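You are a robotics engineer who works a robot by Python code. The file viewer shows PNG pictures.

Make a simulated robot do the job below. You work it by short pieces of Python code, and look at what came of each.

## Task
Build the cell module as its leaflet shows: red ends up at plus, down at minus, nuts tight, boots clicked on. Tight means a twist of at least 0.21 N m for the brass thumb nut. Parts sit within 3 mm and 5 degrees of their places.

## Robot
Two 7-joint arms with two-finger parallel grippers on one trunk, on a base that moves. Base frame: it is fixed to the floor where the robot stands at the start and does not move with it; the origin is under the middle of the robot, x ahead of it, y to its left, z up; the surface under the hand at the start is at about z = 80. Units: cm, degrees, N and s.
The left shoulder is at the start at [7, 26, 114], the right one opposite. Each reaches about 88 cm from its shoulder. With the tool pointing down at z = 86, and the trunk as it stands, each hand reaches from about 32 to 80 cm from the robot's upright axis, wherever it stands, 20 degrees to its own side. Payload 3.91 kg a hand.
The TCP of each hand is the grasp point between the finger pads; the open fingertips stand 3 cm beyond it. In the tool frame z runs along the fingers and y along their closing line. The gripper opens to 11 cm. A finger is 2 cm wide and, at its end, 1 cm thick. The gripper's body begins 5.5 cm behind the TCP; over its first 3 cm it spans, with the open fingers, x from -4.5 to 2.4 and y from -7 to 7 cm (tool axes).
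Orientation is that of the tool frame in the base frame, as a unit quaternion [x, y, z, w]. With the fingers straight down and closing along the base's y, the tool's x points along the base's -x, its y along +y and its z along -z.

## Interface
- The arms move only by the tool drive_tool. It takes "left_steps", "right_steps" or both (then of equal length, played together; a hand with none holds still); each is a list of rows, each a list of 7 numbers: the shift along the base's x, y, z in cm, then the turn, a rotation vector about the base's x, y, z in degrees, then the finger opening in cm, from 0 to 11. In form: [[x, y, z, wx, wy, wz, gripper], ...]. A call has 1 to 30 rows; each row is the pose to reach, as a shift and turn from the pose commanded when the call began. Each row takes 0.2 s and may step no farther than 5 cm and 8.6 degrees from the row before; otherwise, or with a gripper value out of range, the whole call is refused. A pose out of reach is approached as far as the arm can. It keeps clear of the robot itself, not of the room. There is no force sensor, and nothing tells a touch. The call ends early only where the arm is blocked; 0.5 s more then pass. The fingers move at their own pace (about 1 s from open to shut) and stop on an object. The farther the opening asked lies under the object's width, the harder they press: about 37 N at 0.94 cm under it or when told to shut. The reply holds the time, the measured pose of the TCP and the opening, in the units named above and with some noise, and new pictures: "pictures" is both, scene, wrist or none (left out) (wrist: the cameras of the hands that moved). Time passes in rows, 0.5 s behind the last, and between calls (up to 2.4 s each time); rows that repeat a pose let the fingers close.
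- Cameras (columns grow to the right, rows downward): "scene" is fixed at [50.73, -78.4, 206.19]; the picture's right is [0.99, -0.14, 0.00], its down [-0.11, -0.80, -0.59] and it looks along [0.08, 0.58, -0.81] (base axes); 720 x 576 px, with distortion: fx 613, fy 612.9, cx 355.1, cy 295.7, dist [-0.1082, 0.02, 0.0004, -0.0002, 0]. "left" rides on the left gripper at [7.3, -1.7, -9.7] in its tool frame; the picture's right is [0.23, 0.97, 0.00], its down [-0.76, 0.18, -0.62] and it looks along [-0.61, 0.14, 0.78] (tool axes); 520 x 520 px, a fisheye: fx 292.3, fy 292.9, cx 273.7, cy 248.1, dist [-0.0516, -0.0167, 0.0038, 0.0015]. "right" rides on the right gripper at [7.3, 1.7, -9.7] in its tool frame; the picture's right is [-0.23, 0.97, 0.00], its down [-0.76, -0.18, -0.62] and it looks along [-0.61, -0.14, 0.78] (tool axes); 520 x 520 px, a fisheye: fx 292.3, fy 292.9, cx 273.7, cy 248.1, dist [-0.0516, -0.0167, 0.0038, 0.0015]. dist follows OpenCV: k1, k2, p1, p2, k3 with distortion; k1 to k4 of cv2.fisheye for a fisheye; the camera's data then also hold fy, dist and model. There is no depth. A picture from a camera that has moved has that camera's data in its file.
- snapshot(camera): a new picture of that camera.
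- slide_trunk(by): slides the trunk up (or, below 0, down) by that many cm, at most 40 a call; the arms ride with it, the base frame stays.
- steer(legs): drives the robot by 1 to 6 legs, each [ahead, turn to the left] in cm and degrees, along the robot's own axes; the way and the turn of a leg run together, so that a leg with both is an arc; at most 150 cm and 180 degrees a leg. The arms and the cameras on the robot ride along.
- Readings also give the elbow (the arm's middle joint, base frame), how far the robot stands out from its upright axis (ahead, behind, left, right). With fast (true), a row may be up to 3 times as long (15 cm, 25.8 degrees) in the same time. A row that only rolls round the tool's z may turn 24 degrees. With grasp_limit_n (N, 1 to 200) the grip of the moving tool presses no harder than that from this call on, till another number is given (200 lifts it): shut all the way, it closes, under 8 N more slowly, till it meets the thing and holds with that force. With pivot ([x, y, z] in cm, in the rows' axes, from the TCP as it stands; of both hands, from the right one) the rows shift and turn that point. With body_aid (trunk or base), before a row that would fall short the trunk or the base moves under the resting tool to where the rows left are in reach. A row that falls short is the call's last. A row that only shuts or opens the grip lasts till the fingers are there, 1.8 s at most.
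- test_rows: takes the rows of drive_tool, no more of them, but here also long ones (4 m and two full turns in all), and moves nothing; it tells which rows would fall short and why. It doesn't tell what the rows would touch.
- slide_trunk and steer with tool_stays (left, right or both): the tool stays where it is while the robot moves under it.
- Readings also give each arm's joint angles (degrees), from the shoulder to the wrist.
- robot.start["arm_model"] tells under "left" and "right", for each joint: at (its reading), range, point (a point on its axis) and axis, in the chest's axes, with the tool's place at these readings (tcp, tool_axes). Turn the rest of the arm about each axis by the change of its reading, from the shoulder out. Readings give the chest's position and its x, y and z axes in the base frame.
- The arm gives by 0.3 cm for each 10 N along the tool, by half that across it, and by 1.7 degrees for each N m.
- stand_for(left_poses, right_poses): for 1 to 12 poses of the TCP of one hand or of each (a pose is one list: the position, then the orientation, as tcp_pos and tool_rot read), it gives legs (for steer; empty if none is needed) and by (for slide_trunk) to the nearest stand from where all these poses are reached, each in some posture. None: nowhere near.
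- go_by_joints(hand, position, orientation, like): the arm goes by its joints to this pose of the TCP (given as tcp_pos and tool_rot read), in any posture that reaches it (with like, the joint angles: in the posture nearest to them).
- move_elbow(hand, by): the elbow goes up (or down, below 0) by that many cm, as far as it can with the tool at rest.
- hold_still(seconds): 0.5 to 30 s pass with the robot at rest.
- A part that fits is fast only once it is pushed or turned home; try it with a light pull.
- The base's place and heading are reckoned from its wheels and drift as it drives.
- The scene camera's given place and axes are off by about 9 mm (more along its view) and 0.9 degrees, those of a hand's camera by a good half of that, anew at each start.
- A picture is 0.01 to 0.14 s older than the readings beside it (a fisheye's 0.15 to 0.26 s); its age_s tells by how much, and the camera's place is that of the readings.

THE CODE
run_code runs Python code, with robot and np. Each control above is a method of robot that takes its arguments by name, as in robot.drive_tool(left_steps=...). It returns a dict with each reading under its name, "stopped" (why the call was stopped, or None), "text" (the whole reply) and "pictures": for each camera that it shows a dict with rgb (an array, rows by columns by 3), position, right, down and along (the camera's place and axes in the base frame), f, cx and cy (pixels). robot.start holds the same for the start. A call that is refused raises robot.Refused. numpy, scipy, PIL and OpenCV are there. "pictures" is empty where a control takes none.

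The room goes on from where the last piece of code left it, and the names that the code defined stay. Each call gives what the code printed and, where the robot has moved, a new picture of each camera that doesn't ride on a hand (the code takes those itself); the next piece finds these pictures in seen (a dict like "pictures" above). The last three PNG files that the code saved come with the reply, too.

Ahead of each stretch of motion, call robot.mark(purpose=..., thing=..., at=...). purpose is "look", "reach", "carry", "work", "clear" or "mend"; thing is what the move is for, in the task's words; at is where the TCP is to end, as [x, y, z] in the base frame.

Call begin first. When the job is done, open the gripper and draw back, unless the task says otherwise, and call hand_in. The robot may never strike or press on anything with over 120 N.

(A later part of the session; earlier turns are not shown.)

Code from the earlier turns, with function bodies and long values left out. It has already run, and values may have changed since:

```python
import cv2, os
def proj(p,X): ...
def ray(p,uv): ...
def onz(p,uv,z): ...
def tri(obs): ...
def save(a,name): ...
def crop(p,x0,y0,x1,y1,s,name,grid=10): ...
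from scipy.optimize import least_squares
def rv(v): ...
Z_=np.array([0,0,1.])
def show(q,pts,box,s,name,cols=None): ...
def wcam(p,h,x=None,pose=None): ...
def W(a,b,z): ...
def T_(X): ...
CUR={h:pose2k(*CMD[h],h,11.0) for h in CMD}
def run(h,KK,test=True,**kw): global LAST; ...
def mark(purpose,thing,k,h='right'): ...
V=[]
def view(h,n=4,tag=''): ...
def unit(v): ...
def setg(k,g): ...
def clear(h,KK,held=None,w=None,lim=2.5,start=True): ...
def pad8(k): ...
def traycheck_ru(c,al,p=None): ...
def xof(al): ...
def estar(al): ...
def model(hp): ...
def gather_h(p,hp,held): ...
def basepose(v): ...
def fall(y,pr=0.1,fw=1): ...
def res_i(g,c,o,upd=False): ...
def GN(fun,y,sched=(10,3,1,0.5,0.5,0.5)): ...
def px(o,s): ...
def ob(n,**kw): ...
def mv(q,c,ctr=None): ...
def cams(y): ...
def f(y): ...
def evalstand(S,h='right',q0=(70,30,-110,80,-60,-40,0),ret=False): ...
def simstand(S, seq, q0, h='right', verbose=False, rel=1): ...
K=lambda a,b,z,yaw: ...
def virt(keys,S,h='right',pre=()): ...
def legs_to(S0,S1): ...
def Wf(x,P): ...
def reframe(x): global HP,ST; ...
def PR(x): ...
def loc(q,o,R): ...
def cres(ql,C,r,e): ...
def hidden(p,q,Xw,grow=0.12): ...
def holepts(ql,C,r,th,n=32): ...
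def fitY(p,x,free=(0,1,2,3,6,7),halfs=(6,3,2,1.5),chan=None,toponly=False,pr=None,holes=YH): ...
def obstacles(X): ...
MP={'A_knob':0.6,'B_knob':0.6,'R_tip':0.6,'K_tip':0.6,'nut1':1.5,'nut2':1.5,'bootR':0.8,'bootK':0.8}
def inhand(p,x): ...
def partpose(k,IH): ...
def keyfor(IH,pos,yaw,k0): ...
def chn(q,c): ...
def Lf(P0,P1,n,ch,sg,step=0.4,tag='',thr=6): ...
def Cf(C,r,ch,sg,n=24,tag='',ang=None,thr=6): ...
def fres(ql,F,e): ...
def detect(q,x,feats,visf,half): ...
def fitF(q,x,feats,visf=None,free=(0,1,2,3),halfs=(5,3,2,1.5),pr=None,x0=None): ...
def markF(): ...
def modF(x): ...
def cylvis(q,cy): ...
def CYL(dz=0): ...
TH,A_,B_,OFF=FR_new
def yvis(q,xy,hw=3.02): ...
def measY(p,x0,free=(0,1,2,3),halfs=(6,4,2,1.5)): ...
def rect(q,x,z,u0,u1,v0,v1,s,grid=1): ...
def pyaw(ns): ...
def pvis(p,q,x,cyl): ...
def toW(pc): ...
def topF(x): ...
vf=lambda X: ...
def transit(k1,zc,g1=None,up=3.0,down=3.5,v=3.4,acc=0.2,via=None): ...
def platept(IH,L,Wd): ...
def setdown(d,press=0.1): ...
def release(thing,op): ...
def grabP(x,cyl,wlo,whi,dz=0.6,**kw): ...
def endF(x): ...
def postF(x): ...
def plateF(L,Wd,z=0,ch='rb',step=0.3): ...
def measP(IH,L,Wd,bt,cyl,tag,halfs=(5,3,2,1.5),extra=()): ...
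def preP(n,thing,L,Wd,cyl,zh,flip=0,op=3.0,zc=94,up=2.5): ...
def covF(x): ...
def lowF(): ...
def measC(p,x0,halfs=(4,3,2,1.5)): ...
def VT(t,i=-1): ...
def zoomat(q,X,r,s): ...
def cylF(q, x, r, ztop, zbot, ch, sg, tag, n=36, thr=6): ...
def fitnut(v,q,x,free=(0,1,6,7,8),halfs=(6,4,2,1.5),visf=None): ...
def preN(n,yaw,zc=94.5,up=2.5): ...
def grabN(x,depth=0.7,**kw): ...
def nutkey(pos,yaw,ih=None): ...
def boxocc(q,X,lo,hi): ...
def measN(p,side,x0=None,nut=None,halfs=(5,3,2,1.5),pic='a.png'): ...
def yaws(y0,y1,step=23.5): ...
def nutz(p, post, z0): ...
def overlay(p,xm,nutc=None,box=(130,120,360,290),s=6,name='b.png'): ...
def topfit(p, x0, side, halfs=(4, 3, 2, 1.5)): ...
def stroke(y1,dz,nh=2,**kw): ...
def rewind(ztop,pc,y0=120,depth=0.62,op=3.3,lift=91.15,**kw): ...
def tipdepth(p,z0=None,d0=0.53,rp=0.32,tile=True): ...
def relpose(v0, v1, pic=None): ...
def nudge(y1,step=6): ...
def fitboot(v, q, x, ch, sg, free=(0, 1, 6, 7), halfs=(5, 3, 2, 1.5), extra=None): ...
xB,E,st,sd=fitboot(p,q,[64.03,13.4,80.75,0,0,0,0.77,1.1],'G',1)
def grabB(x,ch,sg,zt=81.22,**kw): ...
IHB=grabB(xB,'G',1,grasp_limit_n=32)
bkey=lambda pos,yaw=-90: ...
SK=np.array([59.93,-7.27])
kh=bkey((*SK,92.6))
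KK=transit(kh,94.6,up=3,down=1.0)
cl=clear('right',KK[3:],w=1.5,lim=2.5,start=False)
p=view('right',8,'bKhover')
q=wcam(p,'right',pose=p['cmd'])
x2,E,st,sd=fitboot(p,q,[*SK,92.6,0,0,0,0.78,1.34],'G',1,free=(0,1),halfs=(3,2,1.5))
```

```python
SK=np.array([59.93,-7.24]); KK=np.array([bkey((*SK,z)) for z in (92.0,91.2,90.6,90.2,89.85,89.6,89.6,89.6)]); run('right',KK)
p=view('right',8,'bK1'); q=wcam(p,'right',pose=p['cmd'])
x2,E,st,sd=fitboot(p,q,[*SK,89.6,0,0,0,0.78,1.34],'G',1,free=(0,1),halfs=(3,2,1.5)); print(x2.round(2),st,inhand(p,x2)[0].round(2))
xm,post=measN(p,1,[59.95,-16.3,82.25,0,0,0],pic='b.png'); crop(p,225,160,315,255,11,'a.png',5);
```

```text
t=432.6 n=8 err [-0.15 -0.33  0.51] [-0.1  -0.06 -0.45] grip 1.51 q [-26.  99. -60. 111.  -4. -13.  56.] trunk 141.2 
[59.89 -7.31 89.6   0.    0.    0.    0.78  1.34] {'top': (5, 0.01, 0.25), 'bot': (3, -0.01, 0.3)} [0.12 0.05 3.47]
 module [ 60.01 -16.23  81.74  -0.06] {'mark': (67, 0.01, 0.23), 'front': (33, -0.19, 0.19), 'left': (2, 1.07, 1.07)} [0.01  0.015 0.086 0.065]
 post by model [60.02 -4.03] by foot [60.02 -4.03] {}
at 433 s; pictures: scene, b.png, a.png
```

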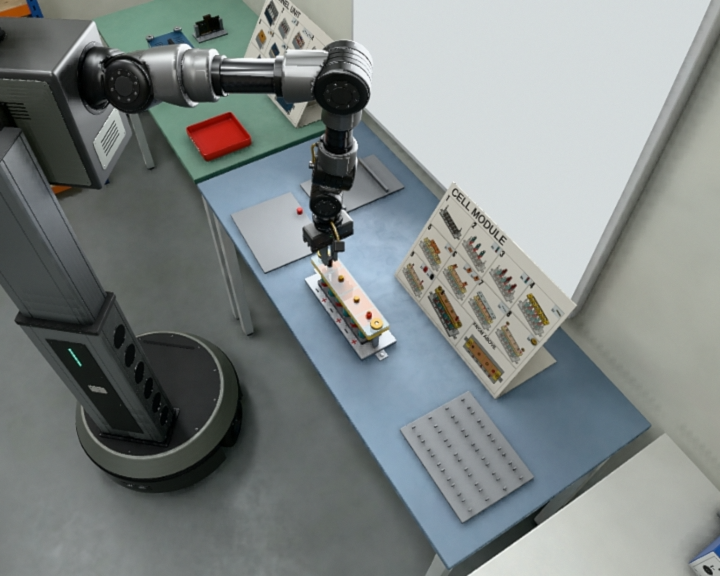

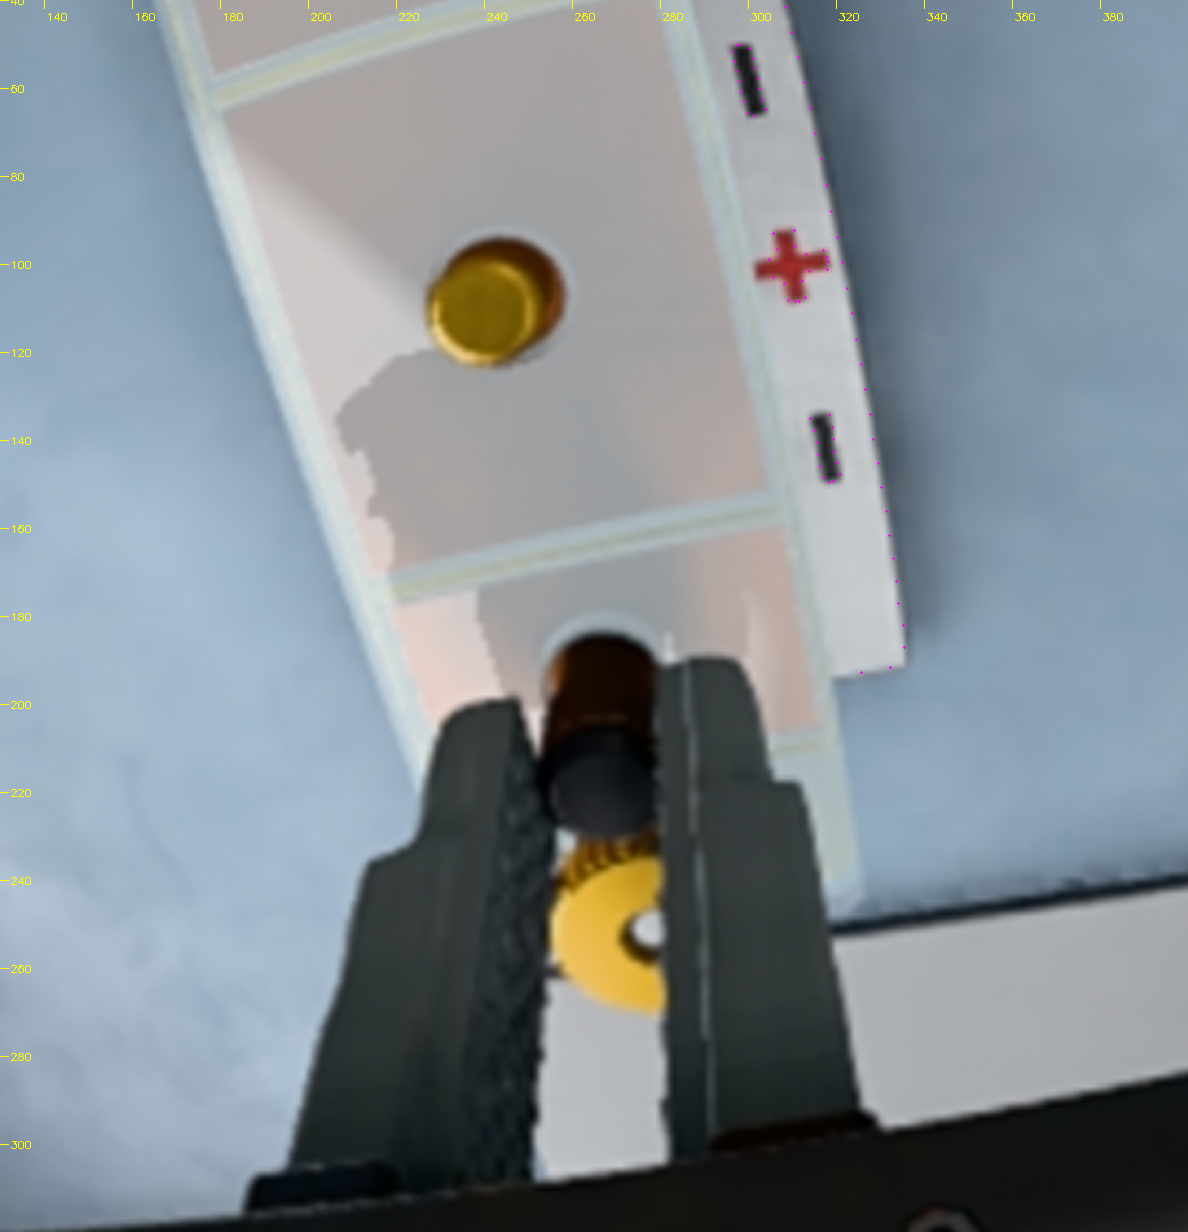

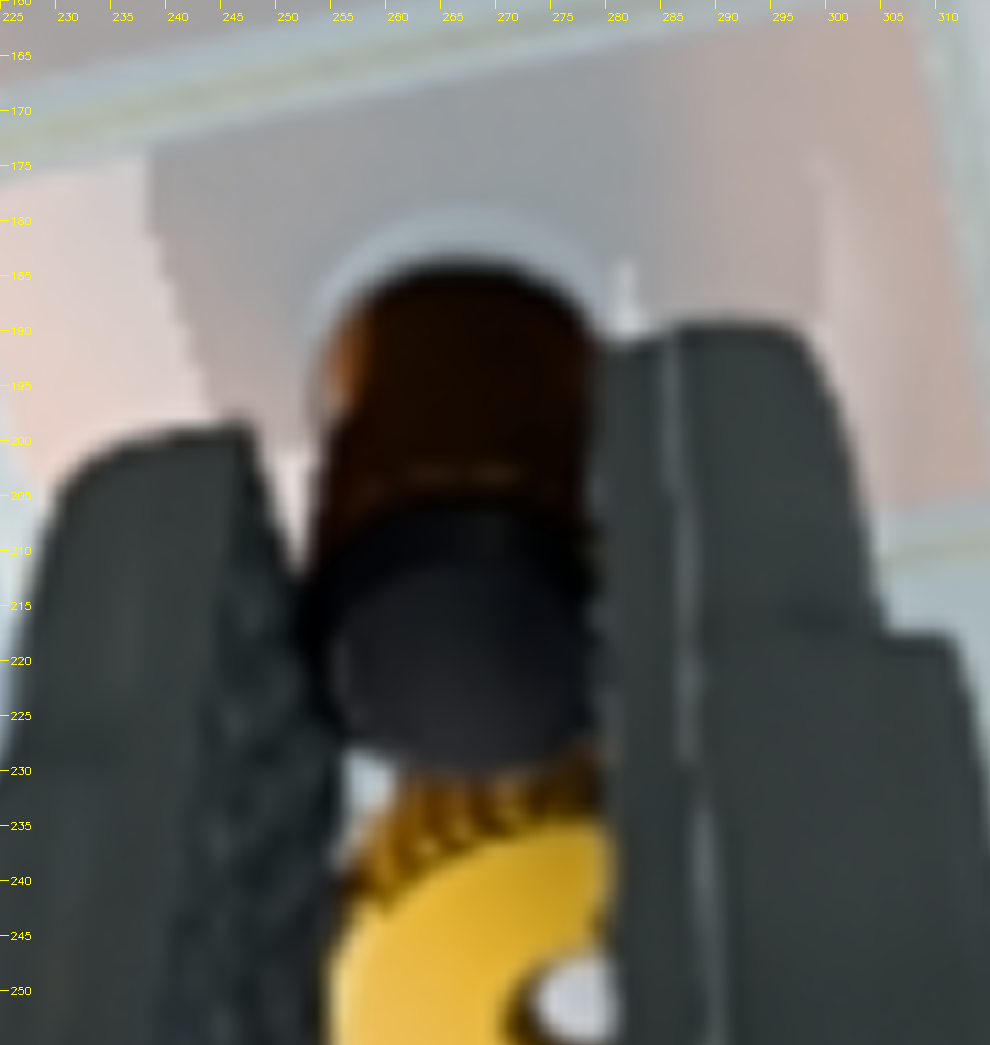

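```python
mark('work','black boot',bkey((*SK,89.1))); KK=np.array([bkey((*SK,z)) for z in (89.42,89.25,89.1,89.1,89.1,89.1)]); run('right',KK)
p0=p; p=view('right',8,'bK2'); q=wcam(p,'right',pose=p['cmd']); relpose(p0,p)
xm,post=measN(p,1,[59.95,-16.3,81.7,0,0,0],pic='b.png'); save(np.hstack([crop(v,235,165,305,255,10,None,5) for v in (p0,p)]),'a.png')
```

```text
t=433.9 n=6 err [-0.15 -0.32  1.  ] [-0.39 -0.24 -0.36] grip 1.51 q [-26.  99. -60. 111.  -4. -13.  56.] trunk 141.15 
bK1 bK2 12 shift [0.58 0.55 0.66] turn [-1.93  1.28  1.04] sd 0.247 res 0.05
 module [ 59.98 -16.23  81.25  -0.06] {'mark': (64, -0.01, 0.23), 'front': (33, -0.18, 0.18), 'left': (2, 1.04, 1.04)} [0.01  0.015 0.085 0.068]
 post by model [60.   -4.03] by foot [60.   -4.03] {}
at 434 s; pictures: scene, b.png, a.png
```

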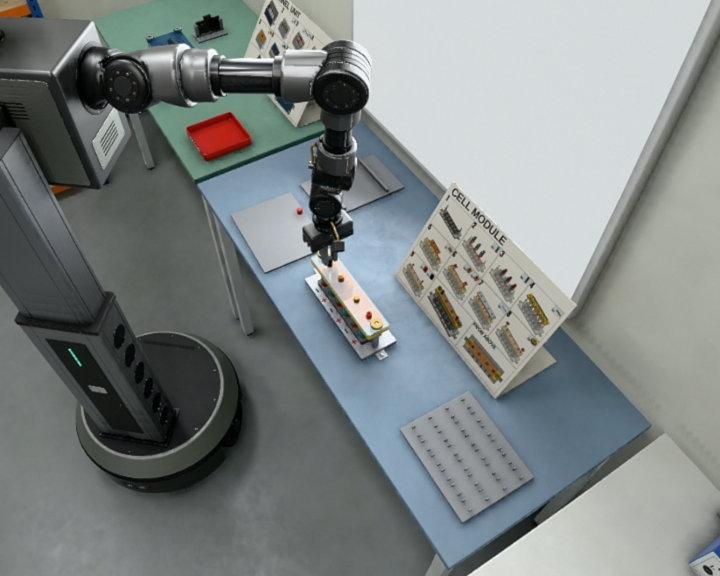

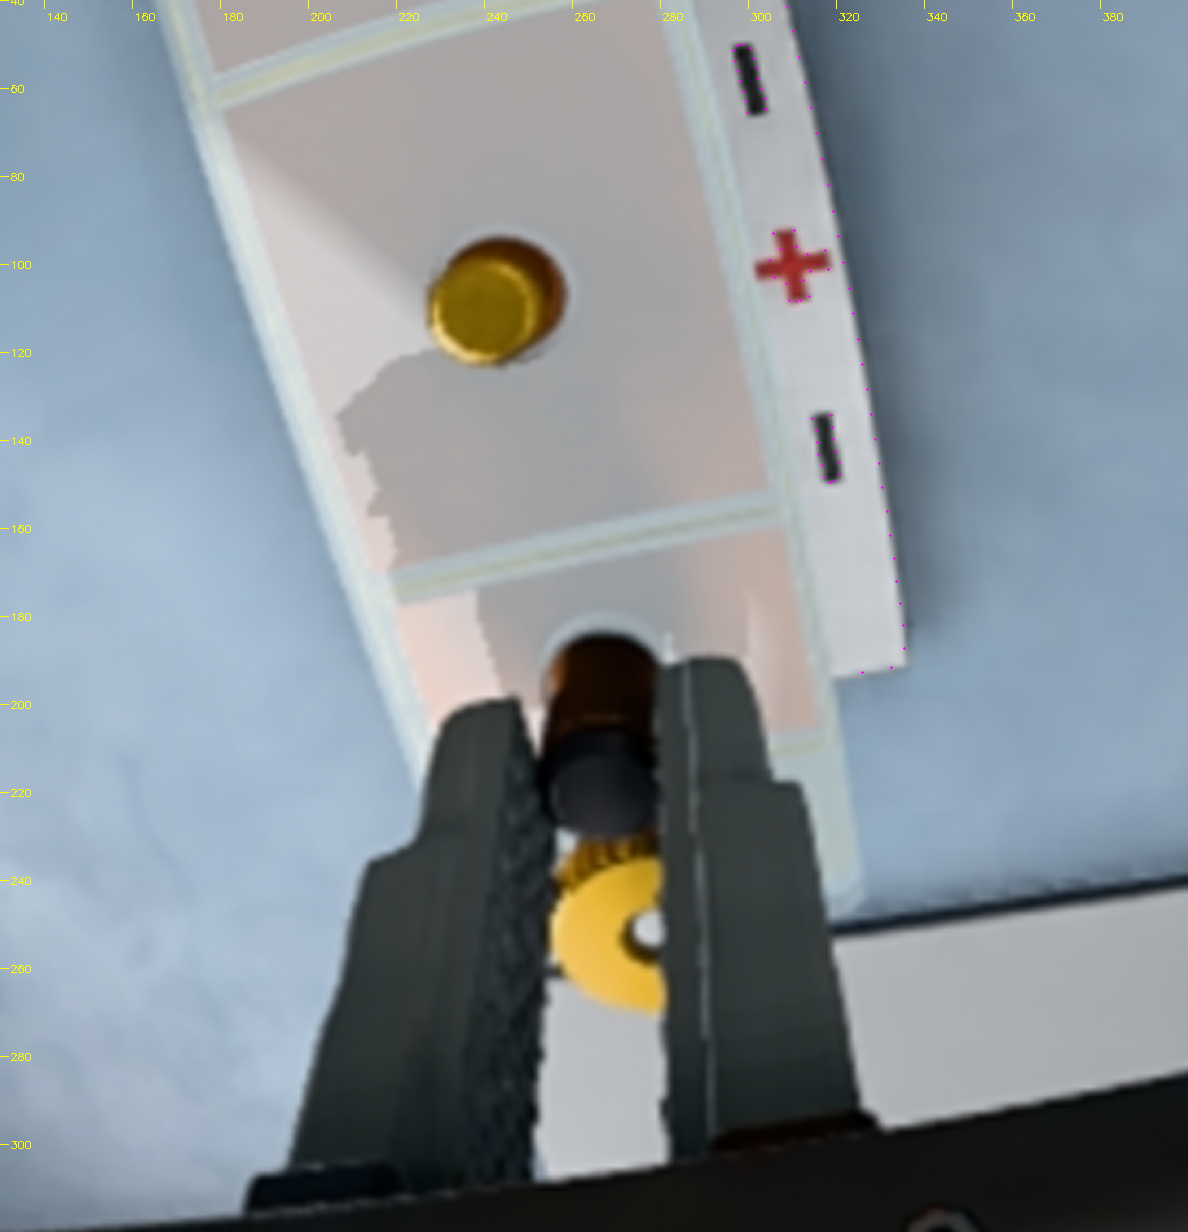

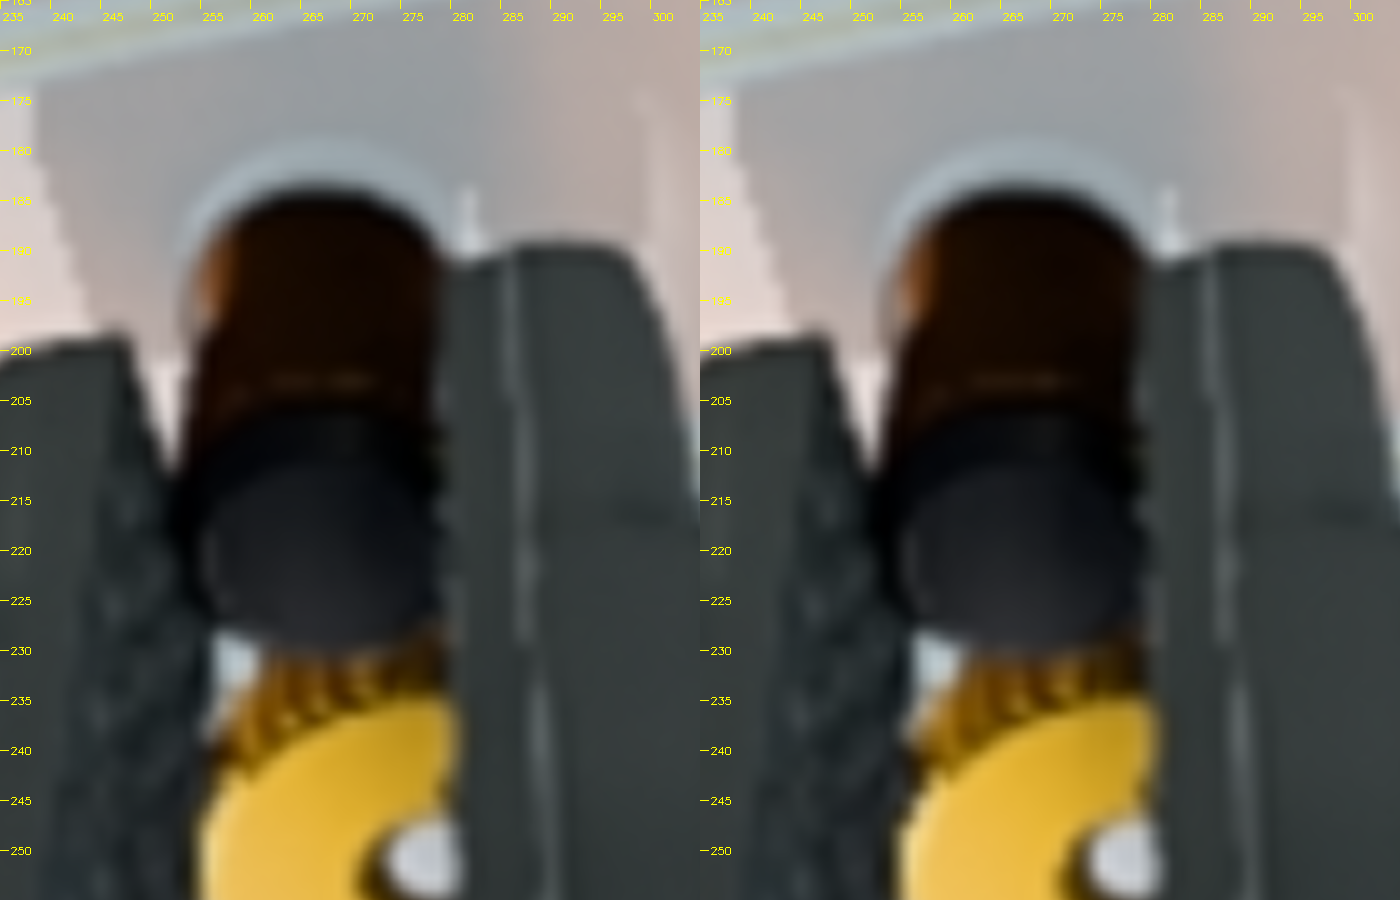

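```python
v=[v for v in V if v['tag']=='N1hover'][-1]
crop(v,390,60,520,290,6.5,'a.png',20)
v=[v for v in V if v['tag']=='n1t'][-1]
crop(v,0,0,140,180,7,'b.png',20)
for n in ('L0','L1','L2'): print(n,list(globals()[n].keys())[:6])
```

```text
L0 ['position', 'right', 'down', 'along', 'f', 'cx']
L1 ['position', 'right', 'down', 'along', 'f', 'cx']
L2 ['position', 'right', 'down', 'along', 'f', 'cx']
at 434 s; pictures: a.png, b.png
```

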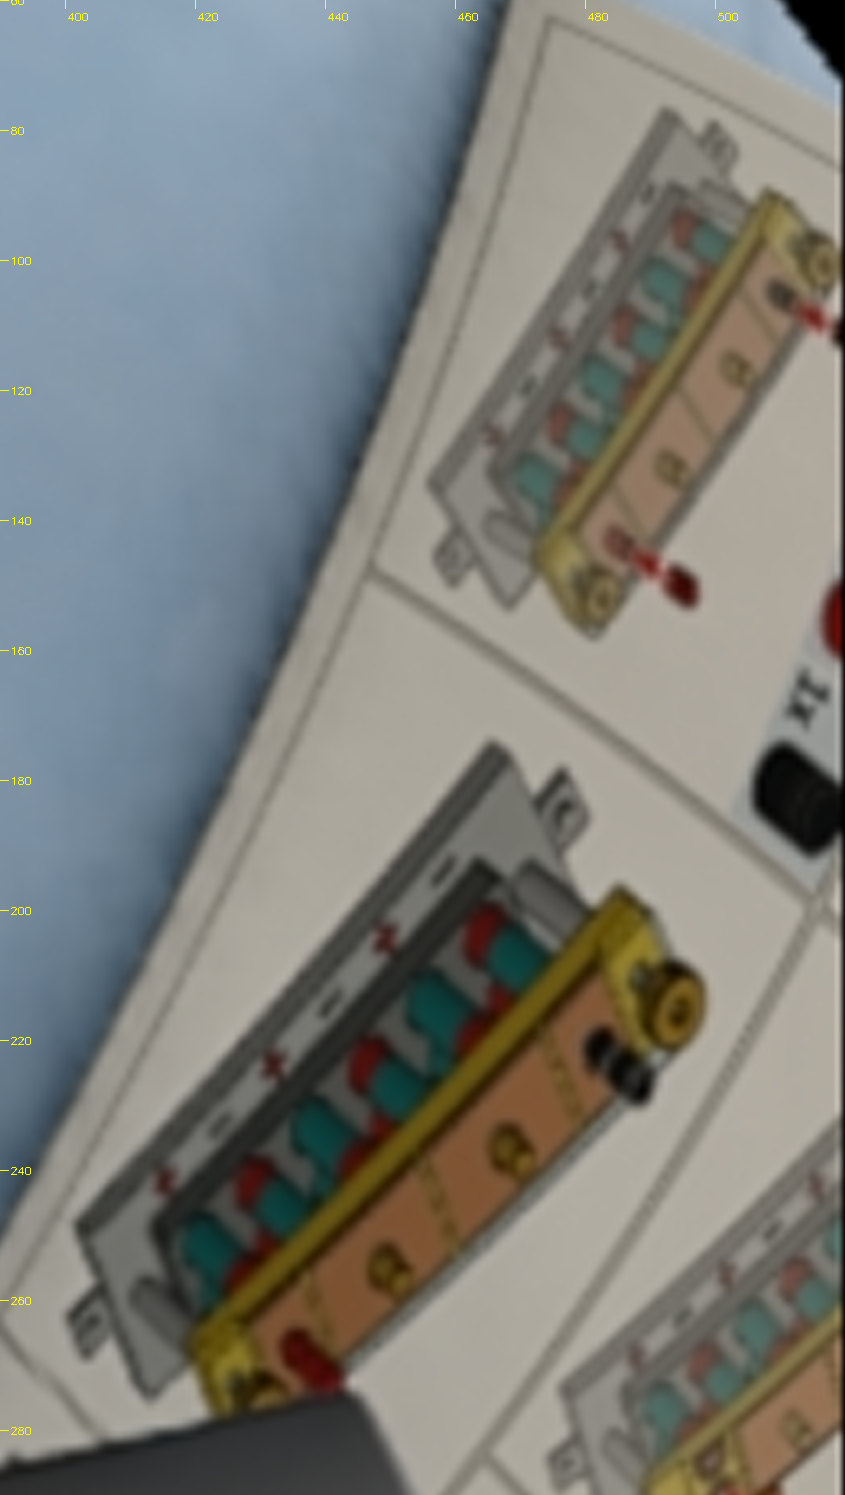

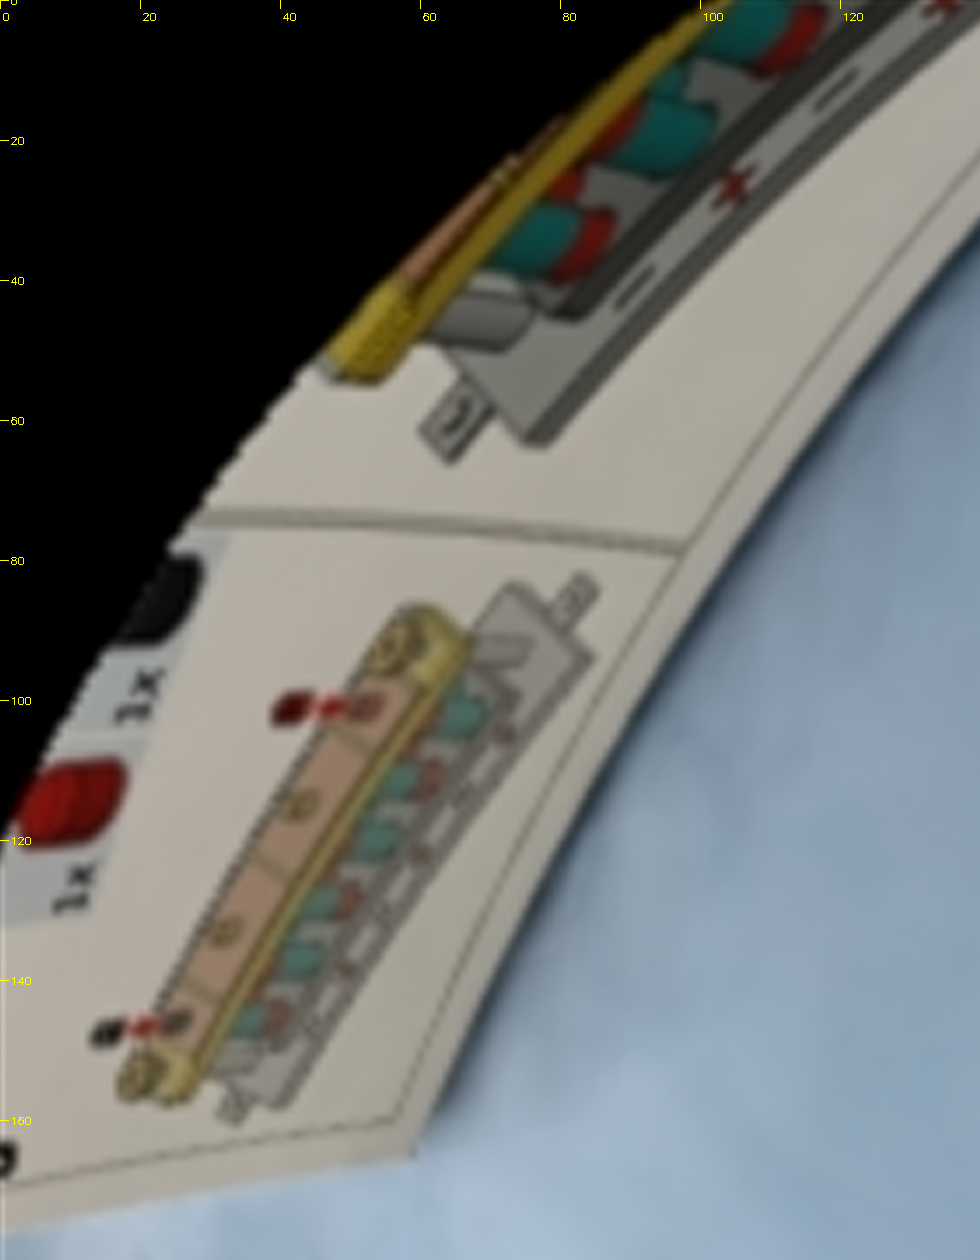

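```python
vA=[v for v in V if v['tag']=='N1hover'][-1]; vB=[v for v in V if v['tag']=='n1t'][-1]
qA=wcam(vA,'right',pose=vA['cmd']); qB=wcam(vB,'right',pose=vB['cmd'])
# the cross of the frame lines between panel 9 and the finished picture, at the lower edge
X=tri([(qA,(390+369/6.5,60+571/6.5)),(qB,(682/7,552/7))]) if False else None
try:
    X=tri([qA,qB],[(390+369/6.5,60+571/6.5),(682/7,552/7)])
except Exception as e:
    X=tri([(qA,(390+369/6.5,60+571/6.5)),(qB,(682/7,552/7))])
print(X)
```

```text
(array([78.40011028, 12.13580292, 81.07004579]), [array([-0.42, -0.08]), array([-0.47, -0.01])])
at 434 s; pictures: none, as the robot has not moved
```

```python
X0_=X[0]; print(T_(X0_))
X1_=tri([(qA,(390+549/6.5,60+18/6.5)),(qB,(415/7*0+404/7,1116/7))]); print(T_(X1_[0]),X1_[1])
X2_=tri([(qA,(390+496/6.5,60+742/6.5)),(qB,(537/7*0+594/7*0+76.5,63.7))]); print(T_(X2_[0]),X2_[1])
X3_=tri([(qA,(390+690/6.5,60+595/6.5)),(qB,(281/7,711/7))]); print(T_(X3_[0]),X3_[1])
n_=unit(np.cross(X1_[0]-X0_,X3_[0]-X0_)); print(n_@A_,n_@B_,n_[2])
d=ray(qA,(390+560/6.5,60+1120/6.5)); Cp=qA['position']+d*((X0_-qA['position'])@n_)/(d@n_); print(T_(Cp))
res=[]
for i,v in enumerate(V):
    try:
        qq=wcam(v,v['h'],pose=v['cmd'])
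    except Exception: continue
    u=proj(qq,Cp); D_=Cp-qq['position']; dist=np.linalg.norm(D_)
    if np.hypot(u[0]-274,u[1]-248)<270 and 5<u[0]<515 and 5<u[1]<515 and not hidden(v,qq,Cp[None])[0]: res.append((round(292/dist*np.sqrt(abs(D_@n_)/dist),1),i,v['tag'],u.round()))
for r in sorted(res,key=lambda r:-r[0])[:12]: print(r)
```

```text
[ 75.91900178 -23.67758134  81.07004579]
[ 75.94312481 -13.68661649  80.79615426] [array([-1.74, -0.37]), array([-1.56,  0.19])]
[ 77.51122593 -24.8188465   83.66023539] [array([-0.09, -0.03]), array([-0.11,  0.  ])]
[ 78.30036271 -21.12459288  85.40556654] [array([-0.64, -0.23]), array([-0.7 ,  0.09])]
0.8801199654015045 -0.015133219046234315 -0.4745100970295078
[ 79.07897162 -28.74973687  87.09291149]
Traceback (most recent call last):
  File "code243", line 13, in <module>
    if np.hypot(u[0]-274,u[1]-248)<270 and 5<u[0]<515 and 5<u[1]<515 and not hidden(v,qq,Cp[None])[0]: res.append((round(292/dist*np.sqrt(abs(D_@n_)/dist),1),i,v['tag'],u.round()))
                                                                             ~~~~~~^^^^^^^^^^^^^^^
  File "code141", line 14, in hidden
    return occl(qt,(Xw-t)@R,p['grip']+0.02,grow)|~((uv>5).all(1)&(uv<515).all(1)&(np.hypot(uv[:,0]-273.7,uv[:,1]-248.1)<295))
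                            ~^^^^^^^^
KeyError: 'grip'
at 434 s; pictures: none, as the robot has not moved
```

```python
res=[]
for i,v in enumerate(V):
    try:
        qq=wcam(v,v['h'],pose=v['cmd']); u=proj(qq,Cp); D_=Cp-qq['position']; dist=np.linalg.norm(D_)
        if not hidden(dict(v,grip=v.get('grip',5)),qq,Cp[None])[0]: res.append((round(292/dist*np.sqrt(abs(D_@n_)/dist),1),i,v['tag'],u.round()))
    except Exception: continue
res=sorted(res,key=lambda r:-r[0])
for r in res[:12]: print(r)
e1=unit(-B_-n_*(-B_@n_)); e2=np.cross(e1,n_); e2*=np.sign(e2[2])
def leaf(v,s=60,hw=6.5,hh=5.5,C=Cp):
    qq=wcam(v,v['h'],pose=v['cmd']); U,Vv=np.meshgrid(np.arange(int(2*hw*s))/s-hw,hh-np.arange(int(2*hh*s))/s)
    uv=proj(qq,C+U[...,None]*e1+Vv[...,None]*e2).astype(np.float32)
    b=cv2.remap(v['rgb'].astype(np.float32),uv[...,0],uv[...,1],cv2.INTER_CUBIC); return np.clip(255*(np.clip(b,0,255)/200)**0.75,0,255).astype(np.uint8)
T4=[leaf(V[r[1]]) for r in res[:4]]; save(np.vstack([np.hstack(T4[:2]),np.hstack(T4[2:])]),'a.png')
```

```text
(np.float64(11.3), 21, 'hover', array([388.,  32.]))
(np.float64(11.1), 73, 'Bseat', array([ 11., 165.]))
(np.float64(11.0), 45, 'hover', array([275.,  23.]))
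(np.float64(11.0), 72, 'Bhover', array([ 17., 161.]))
(np.float64(10.9), 20, 'hover', array([388.,  47.]))
(np.float64(10.9), 81, 'Rseat', array([ 37., 220.]))
(np.float64(10.9), 82, 'Rseat2', array([ 36., 221.]))
(np.float64(10.7), 80, 'Rhover', array([ 42., 214.]))
(np.float64(10.6), 44, 'hover', array([278.,  37.]))
(np.float64(10.6), 86, 'Chover2', array([  7., 128.]))
(np.float64(10.5), 61, 'Yhover', array([ 17., 123.]))
(np.float64(10.4), 24, 'hover', array([387.,  16.]))
at 434 s; pictures: a.png
```

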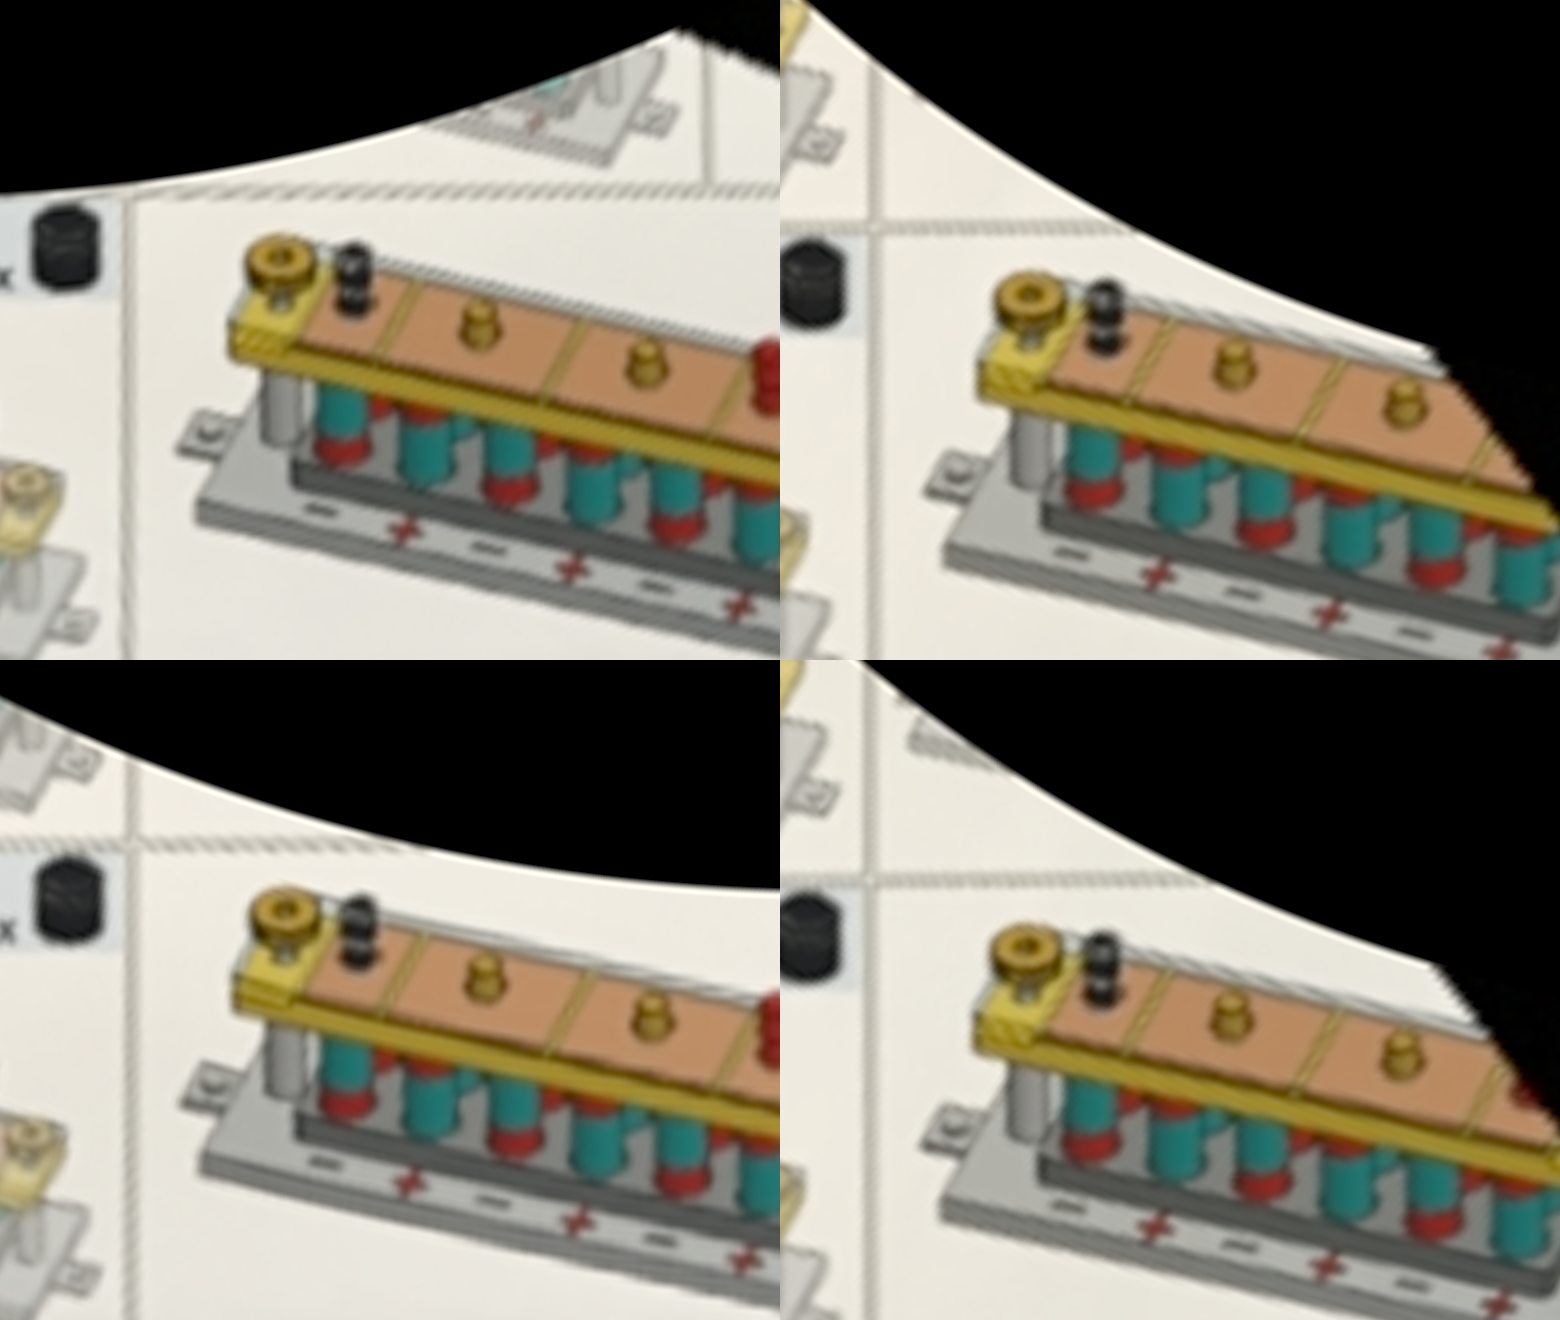

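```python
def circ(v,uv,z,r,ch,sg,ang=None,thr=4):
    q=wcam(v,'right',pose=v['cmd']); X=T_(onz(q,uv,z))
    x,E,st,sd=fitF(q,np.r_[X,0,0,0,r],lambda x:[Cf([0,0,0],x[6],ch,sg,24,'c',ang=ang,thr=thr)],lambda X:~hidden(v,q,X),free=(0,1,6),halfs=(2.5,2,1.5)); return proj(q,W(*x[:3])),x[6],E,st
def blob(v,uv,rad,kind):
    a=v['rgb'].astype(float); yy,xx=np.mgrid[:520,:520]; c=np.array(uv,float)
    for it in range(3):
        m=np.hypot(xx-c[0],yy-c[1])<rad; g=a[...,1]; bg=np.percentile(g[m],75); w=np.clip(bg-g-0.25*bg,0,None)*m; c=np.array([(w*xx).sum(),(w*yy).sum()])/w.sum()
    return c
vs={t:[v for v in V if v['tag']==t][-1] for t in ('n2pre','n2t3','bKhover','bK2')}
G0={'n2pre':dict(link=(207.2,59.5),tip=(246.9,153.8),post=(268.2,198.8),plus=(289.3,58.5),minus=(304.2,98.3)),
    'n2t3':dict(link=(153.5,93),tip=(226.2,176.6),post=(268.2,215.8),plus=(256.5,59),minus=(286.7,93.8)),
    'bKhover':dict(link=(244.5,101.3),tip=(268.1,189.4),plus=(305.7,94.3),minus=(313,131.5)),
    'bK2':dict(link=(239.8,110.8),post=(277.8,251.2),plus=(309.7,100),minus=(317.5,141.5))}
OBS_={}; tiles=[]
for t,g in G0.items():
    v=vs[t]; dz=-0.9 if t=='bK2' else 0; o={}
    for k,uv in g.items():
        if k in ('plus','minus'): o[k]=blob(v,uv,11,k)
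        elif k=='link': o[k],r,E,st=circ(v,uv,89.62+dz,0.47,'G',1); print(t,k,r.round(2),st)
        elif k=='post': o[k],r,E,st=circ(v,uv,89.92+dz,0.32,'B',-1); print(t,k,r.round(2),st)
        else: o[k]=np.array(uv)
    OBS_[t]=o; print(t,{k:u.round(1) for k,u in o.items()})
    row=[]
    for k in ('link','tip','post','plus','minus'):
        if k in o:
            u=o[k]; b=crop(v,u[0]-16,u[1]-16,u[0]+16.01,u[1]+16.01,8,None,0)[:256,:256].copy(); cv2.circle(b,(128,128),2,(255,0,255),-1)
        else: b=np.zeros((256,256,3),np.uint8)
        row.append(b)
    tiles.append(np.hstack(row))
save(np.vstack(tiles),'a.png')
```

```text
n2pre link 0.48 {'c': (18, -0.01, 0.11)}
n2pre post 0.3 {'c': (24, 0.01, 0.1)}
n2pre {'link': array([207.1,  59.1]), 'tip': array([246.9, 153.8]), 'post': array([268.1, 199.4]), 'plus': array([289.2,  58.8]), 'minus': array([304.2,  98.3])}
n2t3 link 0.49 {'c': (15, 0.03, 0.06)}
n2t3 post 0.32 {'c': (24, -0.0, 0.13)}
n2t3 {'link': array([152.8,  93.3]), 'tip': array([226.2, 176.6]), 'post': array([268. , 215.9]), 'plus': array([255.8,  58.9]), 'minus': array([286.6,  94. ])}
bKhover link 0.47 {'c': (18, 0.03, 0.1)}
bKhover {'link': array([244.7, 101.3]), 'tip': array([268.1, 189.4]), 'plus': array([305.7,  94.5]), 'minus': array([314.1, 131.6])}
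bK2 link 0.48 {'c': (18, -0.05, 0.1)}
bK2 post 0.28 {}
bK2 {'link': array([239.6, 110.8]), 'post': array([278.6, 251.4]), 'plus': array([309.9, 100.2]), 'minus': array([317.9, 141.7])}
at 434 s; pictures: a.png
```

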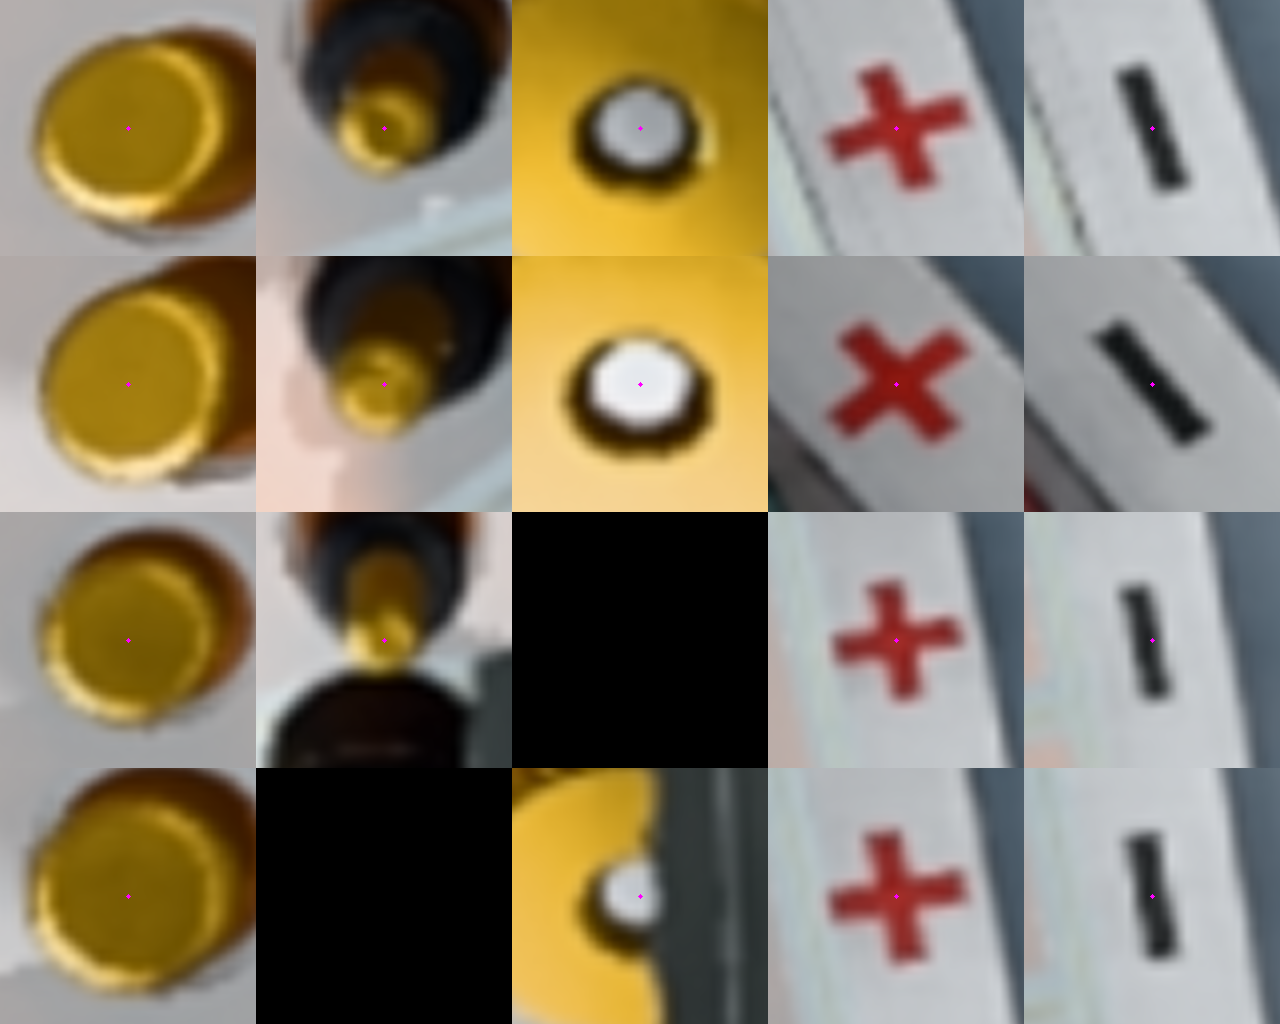

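```python
OBS_['bK2']['post']=np.array([278.3,251.0]); OBS_['n2pre']['tip']=np.array([246.7,154.2]); OBS_['n2t3']['tip']=np.array([225.6,177.2]); OBS_['bKhover']['tip']=np.array([268.0,189.8])
names=['link','tip','post','plus','minus']; ts=list(vs)
P0_={k:T_(onz(wcam(vs['n2pre'],'right',pose=vs['n2pre']['cmd']),OBS_['n2pre'][k],z)) for k,z in zip(names,(89.64,90.58,89.91,81.0,81.0))}
def fb(y):
    P=y[:15].reshape(5,3); r=[]
    for i,t in enumerate(ts):
        v=vs[t]; d=y[15+6*i:21+6*i]; t0,R0=v['cmd']; q=wcam(v,'right',pose=(t0+d[:3],rv(d[3:])@R0))
        for j,k in enumerate(names):
            if k in OBS_[t]: r+=list((proj(q,W(*P[j]))-OBS_[t][k])/(0.3 if k=='tip' else 0.2))
        e=v['read'][0]-t0-(-0.17*A_-0.3*B_+0.15*Z_); r+=list((d[:3]-e)/0.08)+list(d[3:]/0.25)
    r+=[(P[3,2]-P[4,2])/0.01,(P[0,2]-P[3,2]-8.66)/0.1,(P[1,2]-P[0,2]-0.94)/0.1,(P[2,2]-P[0,2]-0.27)/0.1,(P[3,1]-P[4,1]+3.6)/0.03]
    return np.array(r)
s=least_squares(fb,np.r_[np.concatenate([P0_[k] for k in names]),np.zeros(24)]); y=s.x; print(np.abs(s.fun).max().round(2)); P=y[:15].reshape(5,3); print(dict(zip(names,P.round(2))))
for i,t in enumerate(ts):
    d=y[15+6*i:21+6*i]; t0,R0=vs[t]['cmd']; Rr=rv(d[3:])@R0; print(t,np.round([d[:3]@A_,d[:3]@B_,d[2]],2),d[3:].round(2),'tip in hand',(Rr.T@(W(*P[1])-t0-d[:3])).round(2))
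print('boot bottom in hand',IHB[0].round(2))
```

```text
1.37
{'link': array([ 59.96, -12.71,  89.78]), 'tip': array([59.88, -7.26, 90.7 ]), 'post': array([59.96, -4.06, 89.97]), 'plus': array([ 55.91, -10.95,  81.08]), 'minus': array([55.89, -7.36, 81.08])}
n2pre [-0.   -0.03  0.06] [ 0.05  0.04 -0.03] tip in hand [ 3.16 -0.33  3.55]
n2t3 [ 0.01 -0.03 -0.03] [-0.14 -0.02  0.06] tip in hand [ 2.89 -1.27  1.82]
bKhover [-0.07 -0.03  0.04] [ 0.21  0.11 -0.14] tip in hand [ 0.04 -0.02  5.4 ]
bK2 [-0.09 -0.08  0.89] [-0.03 -0.08  0.12] tip in hand [-0.01 -0.04  2.75]
boot bottom in hand [0.06 0.01 3.47]
at 434 s; pictures: none, as the robot has not moved
```

```python
KK=np.array([bkey((*SK,z)) for z in (88.9,88.72,88.72,88.72,88.72)]); run('right',KK)
p0=p; p=view('right',8,'bK3'); save(np.hstack([crop(v,215,85,325,275,6,None,10) for v in (p0,p)]),'a.png')
def shiftat(v0,v1,uv,h=14):
    x,y=[int(round(c)) for c in uv]; g=lambda v:v['rgb'].mean(2).astype(np.float32)
    a=g(v0)[y-h:y+h,x-h:x+h]; M=np.array([[1,0,x-h],[0,1,y-h]],np.float32); cc,M=cv2.findTransformECC(a,g(v1),M,cv2.MOTION_TRANSLATION,(3,100,1e-6),None,1); return (M[:,2]-[x-h,y-h]).round(2)
for n,uv,h in (('link',(242,109),18),('nut',(268,255),11),('hole edge',(266,184),8),('boot top',(266,224),8),('plus',(310,100),10)): print(n,shiftat(p0,p,uv,h))
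```

```text
t=435.0 n=5 err [-0.16 -0.28  1.05] [-0.39 -0.24 -0.36] grip 1.51 q [-25.  98. -60. 110.  -5. -13.  56.] trunk 141.14 
link [-0.81  0.14]
nut [-0.55  2.55]
hole edge [-0.25  1.52]
boot top [-0.14  3.21]
plus [0.37 0.02]
at 435 s; pictures: scene, a.png
```

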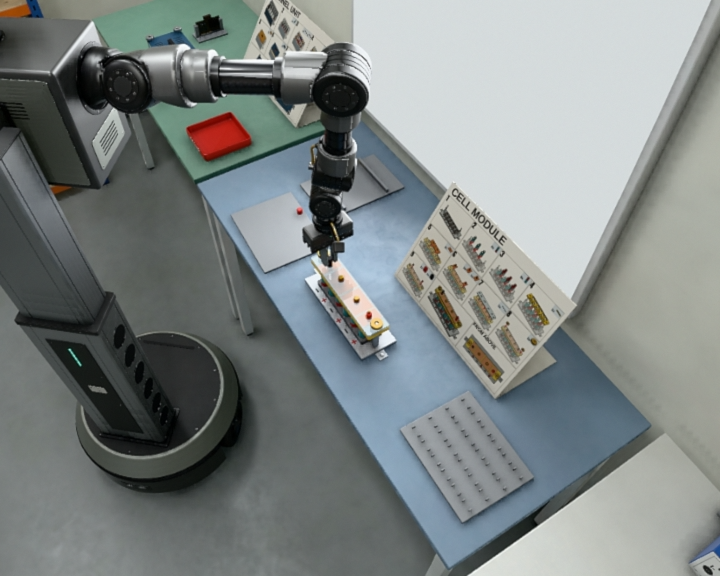

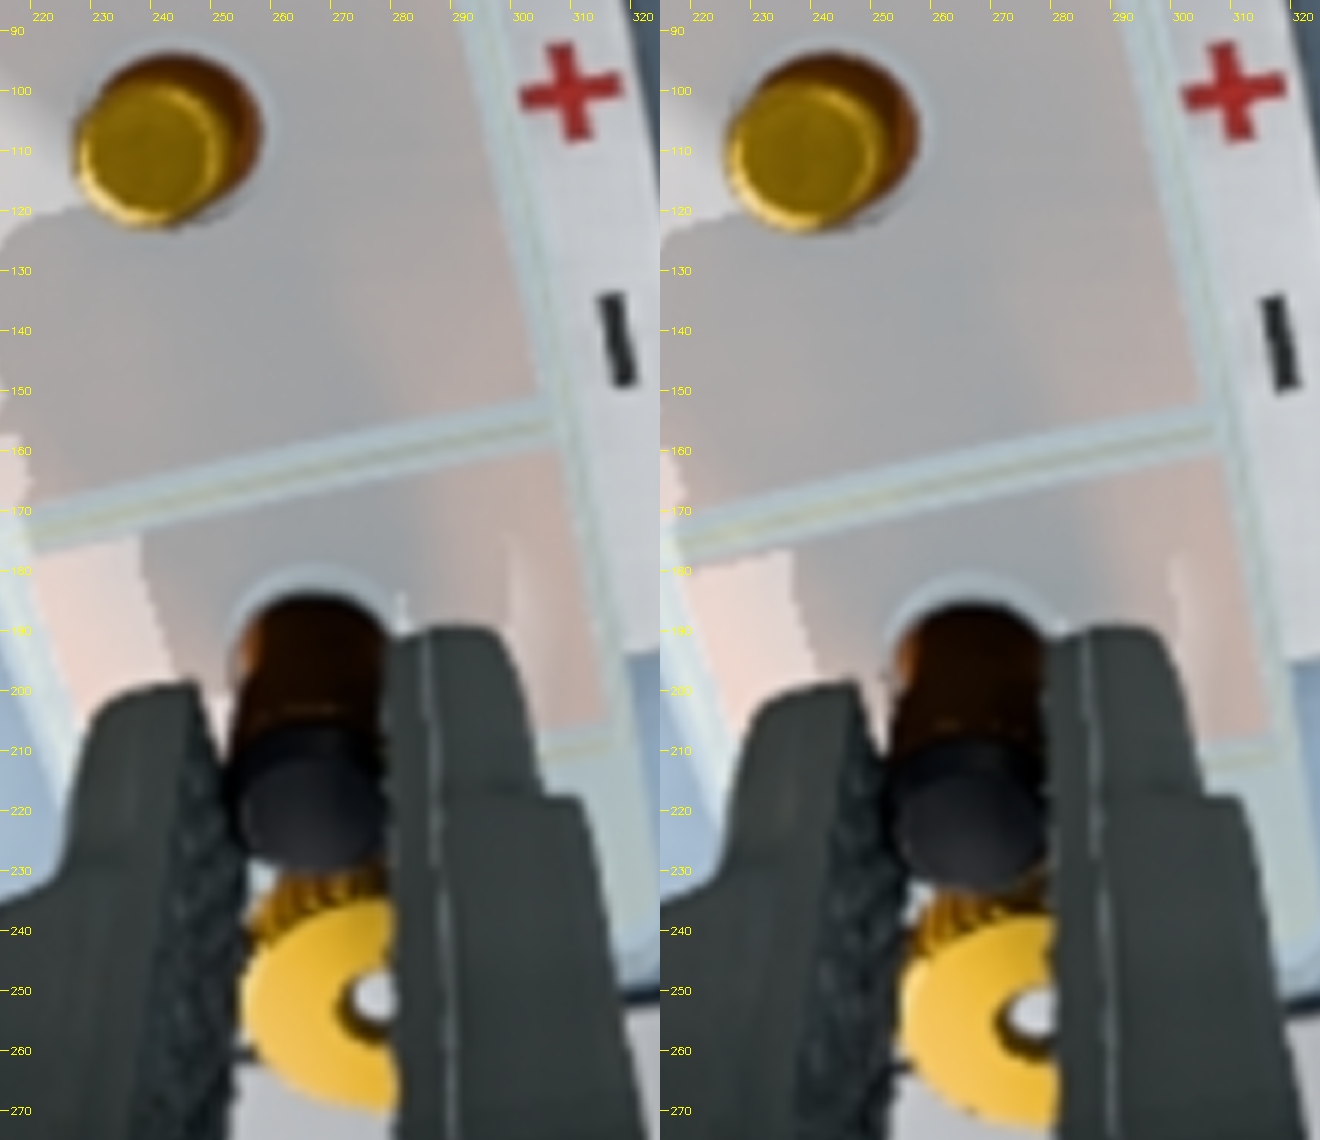

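```python
run('right',np.array([bkey((*SK,z)) for z in (89.2,89.58)]))
pN=view('right',4,'bKn')
run('right',np.array([bkey((*SK,z)) for z in (89.6,89.6,89.8,90.0,90.2,90.35,90.35,90.35,90.35)]),grasp_limit_n=3.5)
p3=p; p=view('right',8,'bKpull'); save(np.hstack([crop(v,215,85,325,275,6,None,10) for v in (p3,p)]),'a.png')
```

```text
t=435.7 n=2 err [-0.15 -0.3   0.19] [-0.1  -0.06 -0.29] grip 1.51 q [-25.  98. -60. 111.  -4. -13.  56.] trunk 141.09 
t=437.6 n=9 err [-0.31 -0.45  0.24] [ 0.07  0.32 -0.45] grip 1.59 q [-25. 100. -61. 112.  -4. -12.  56.] trunk 141.13
at 438 s; pictures: scene, a.png
```

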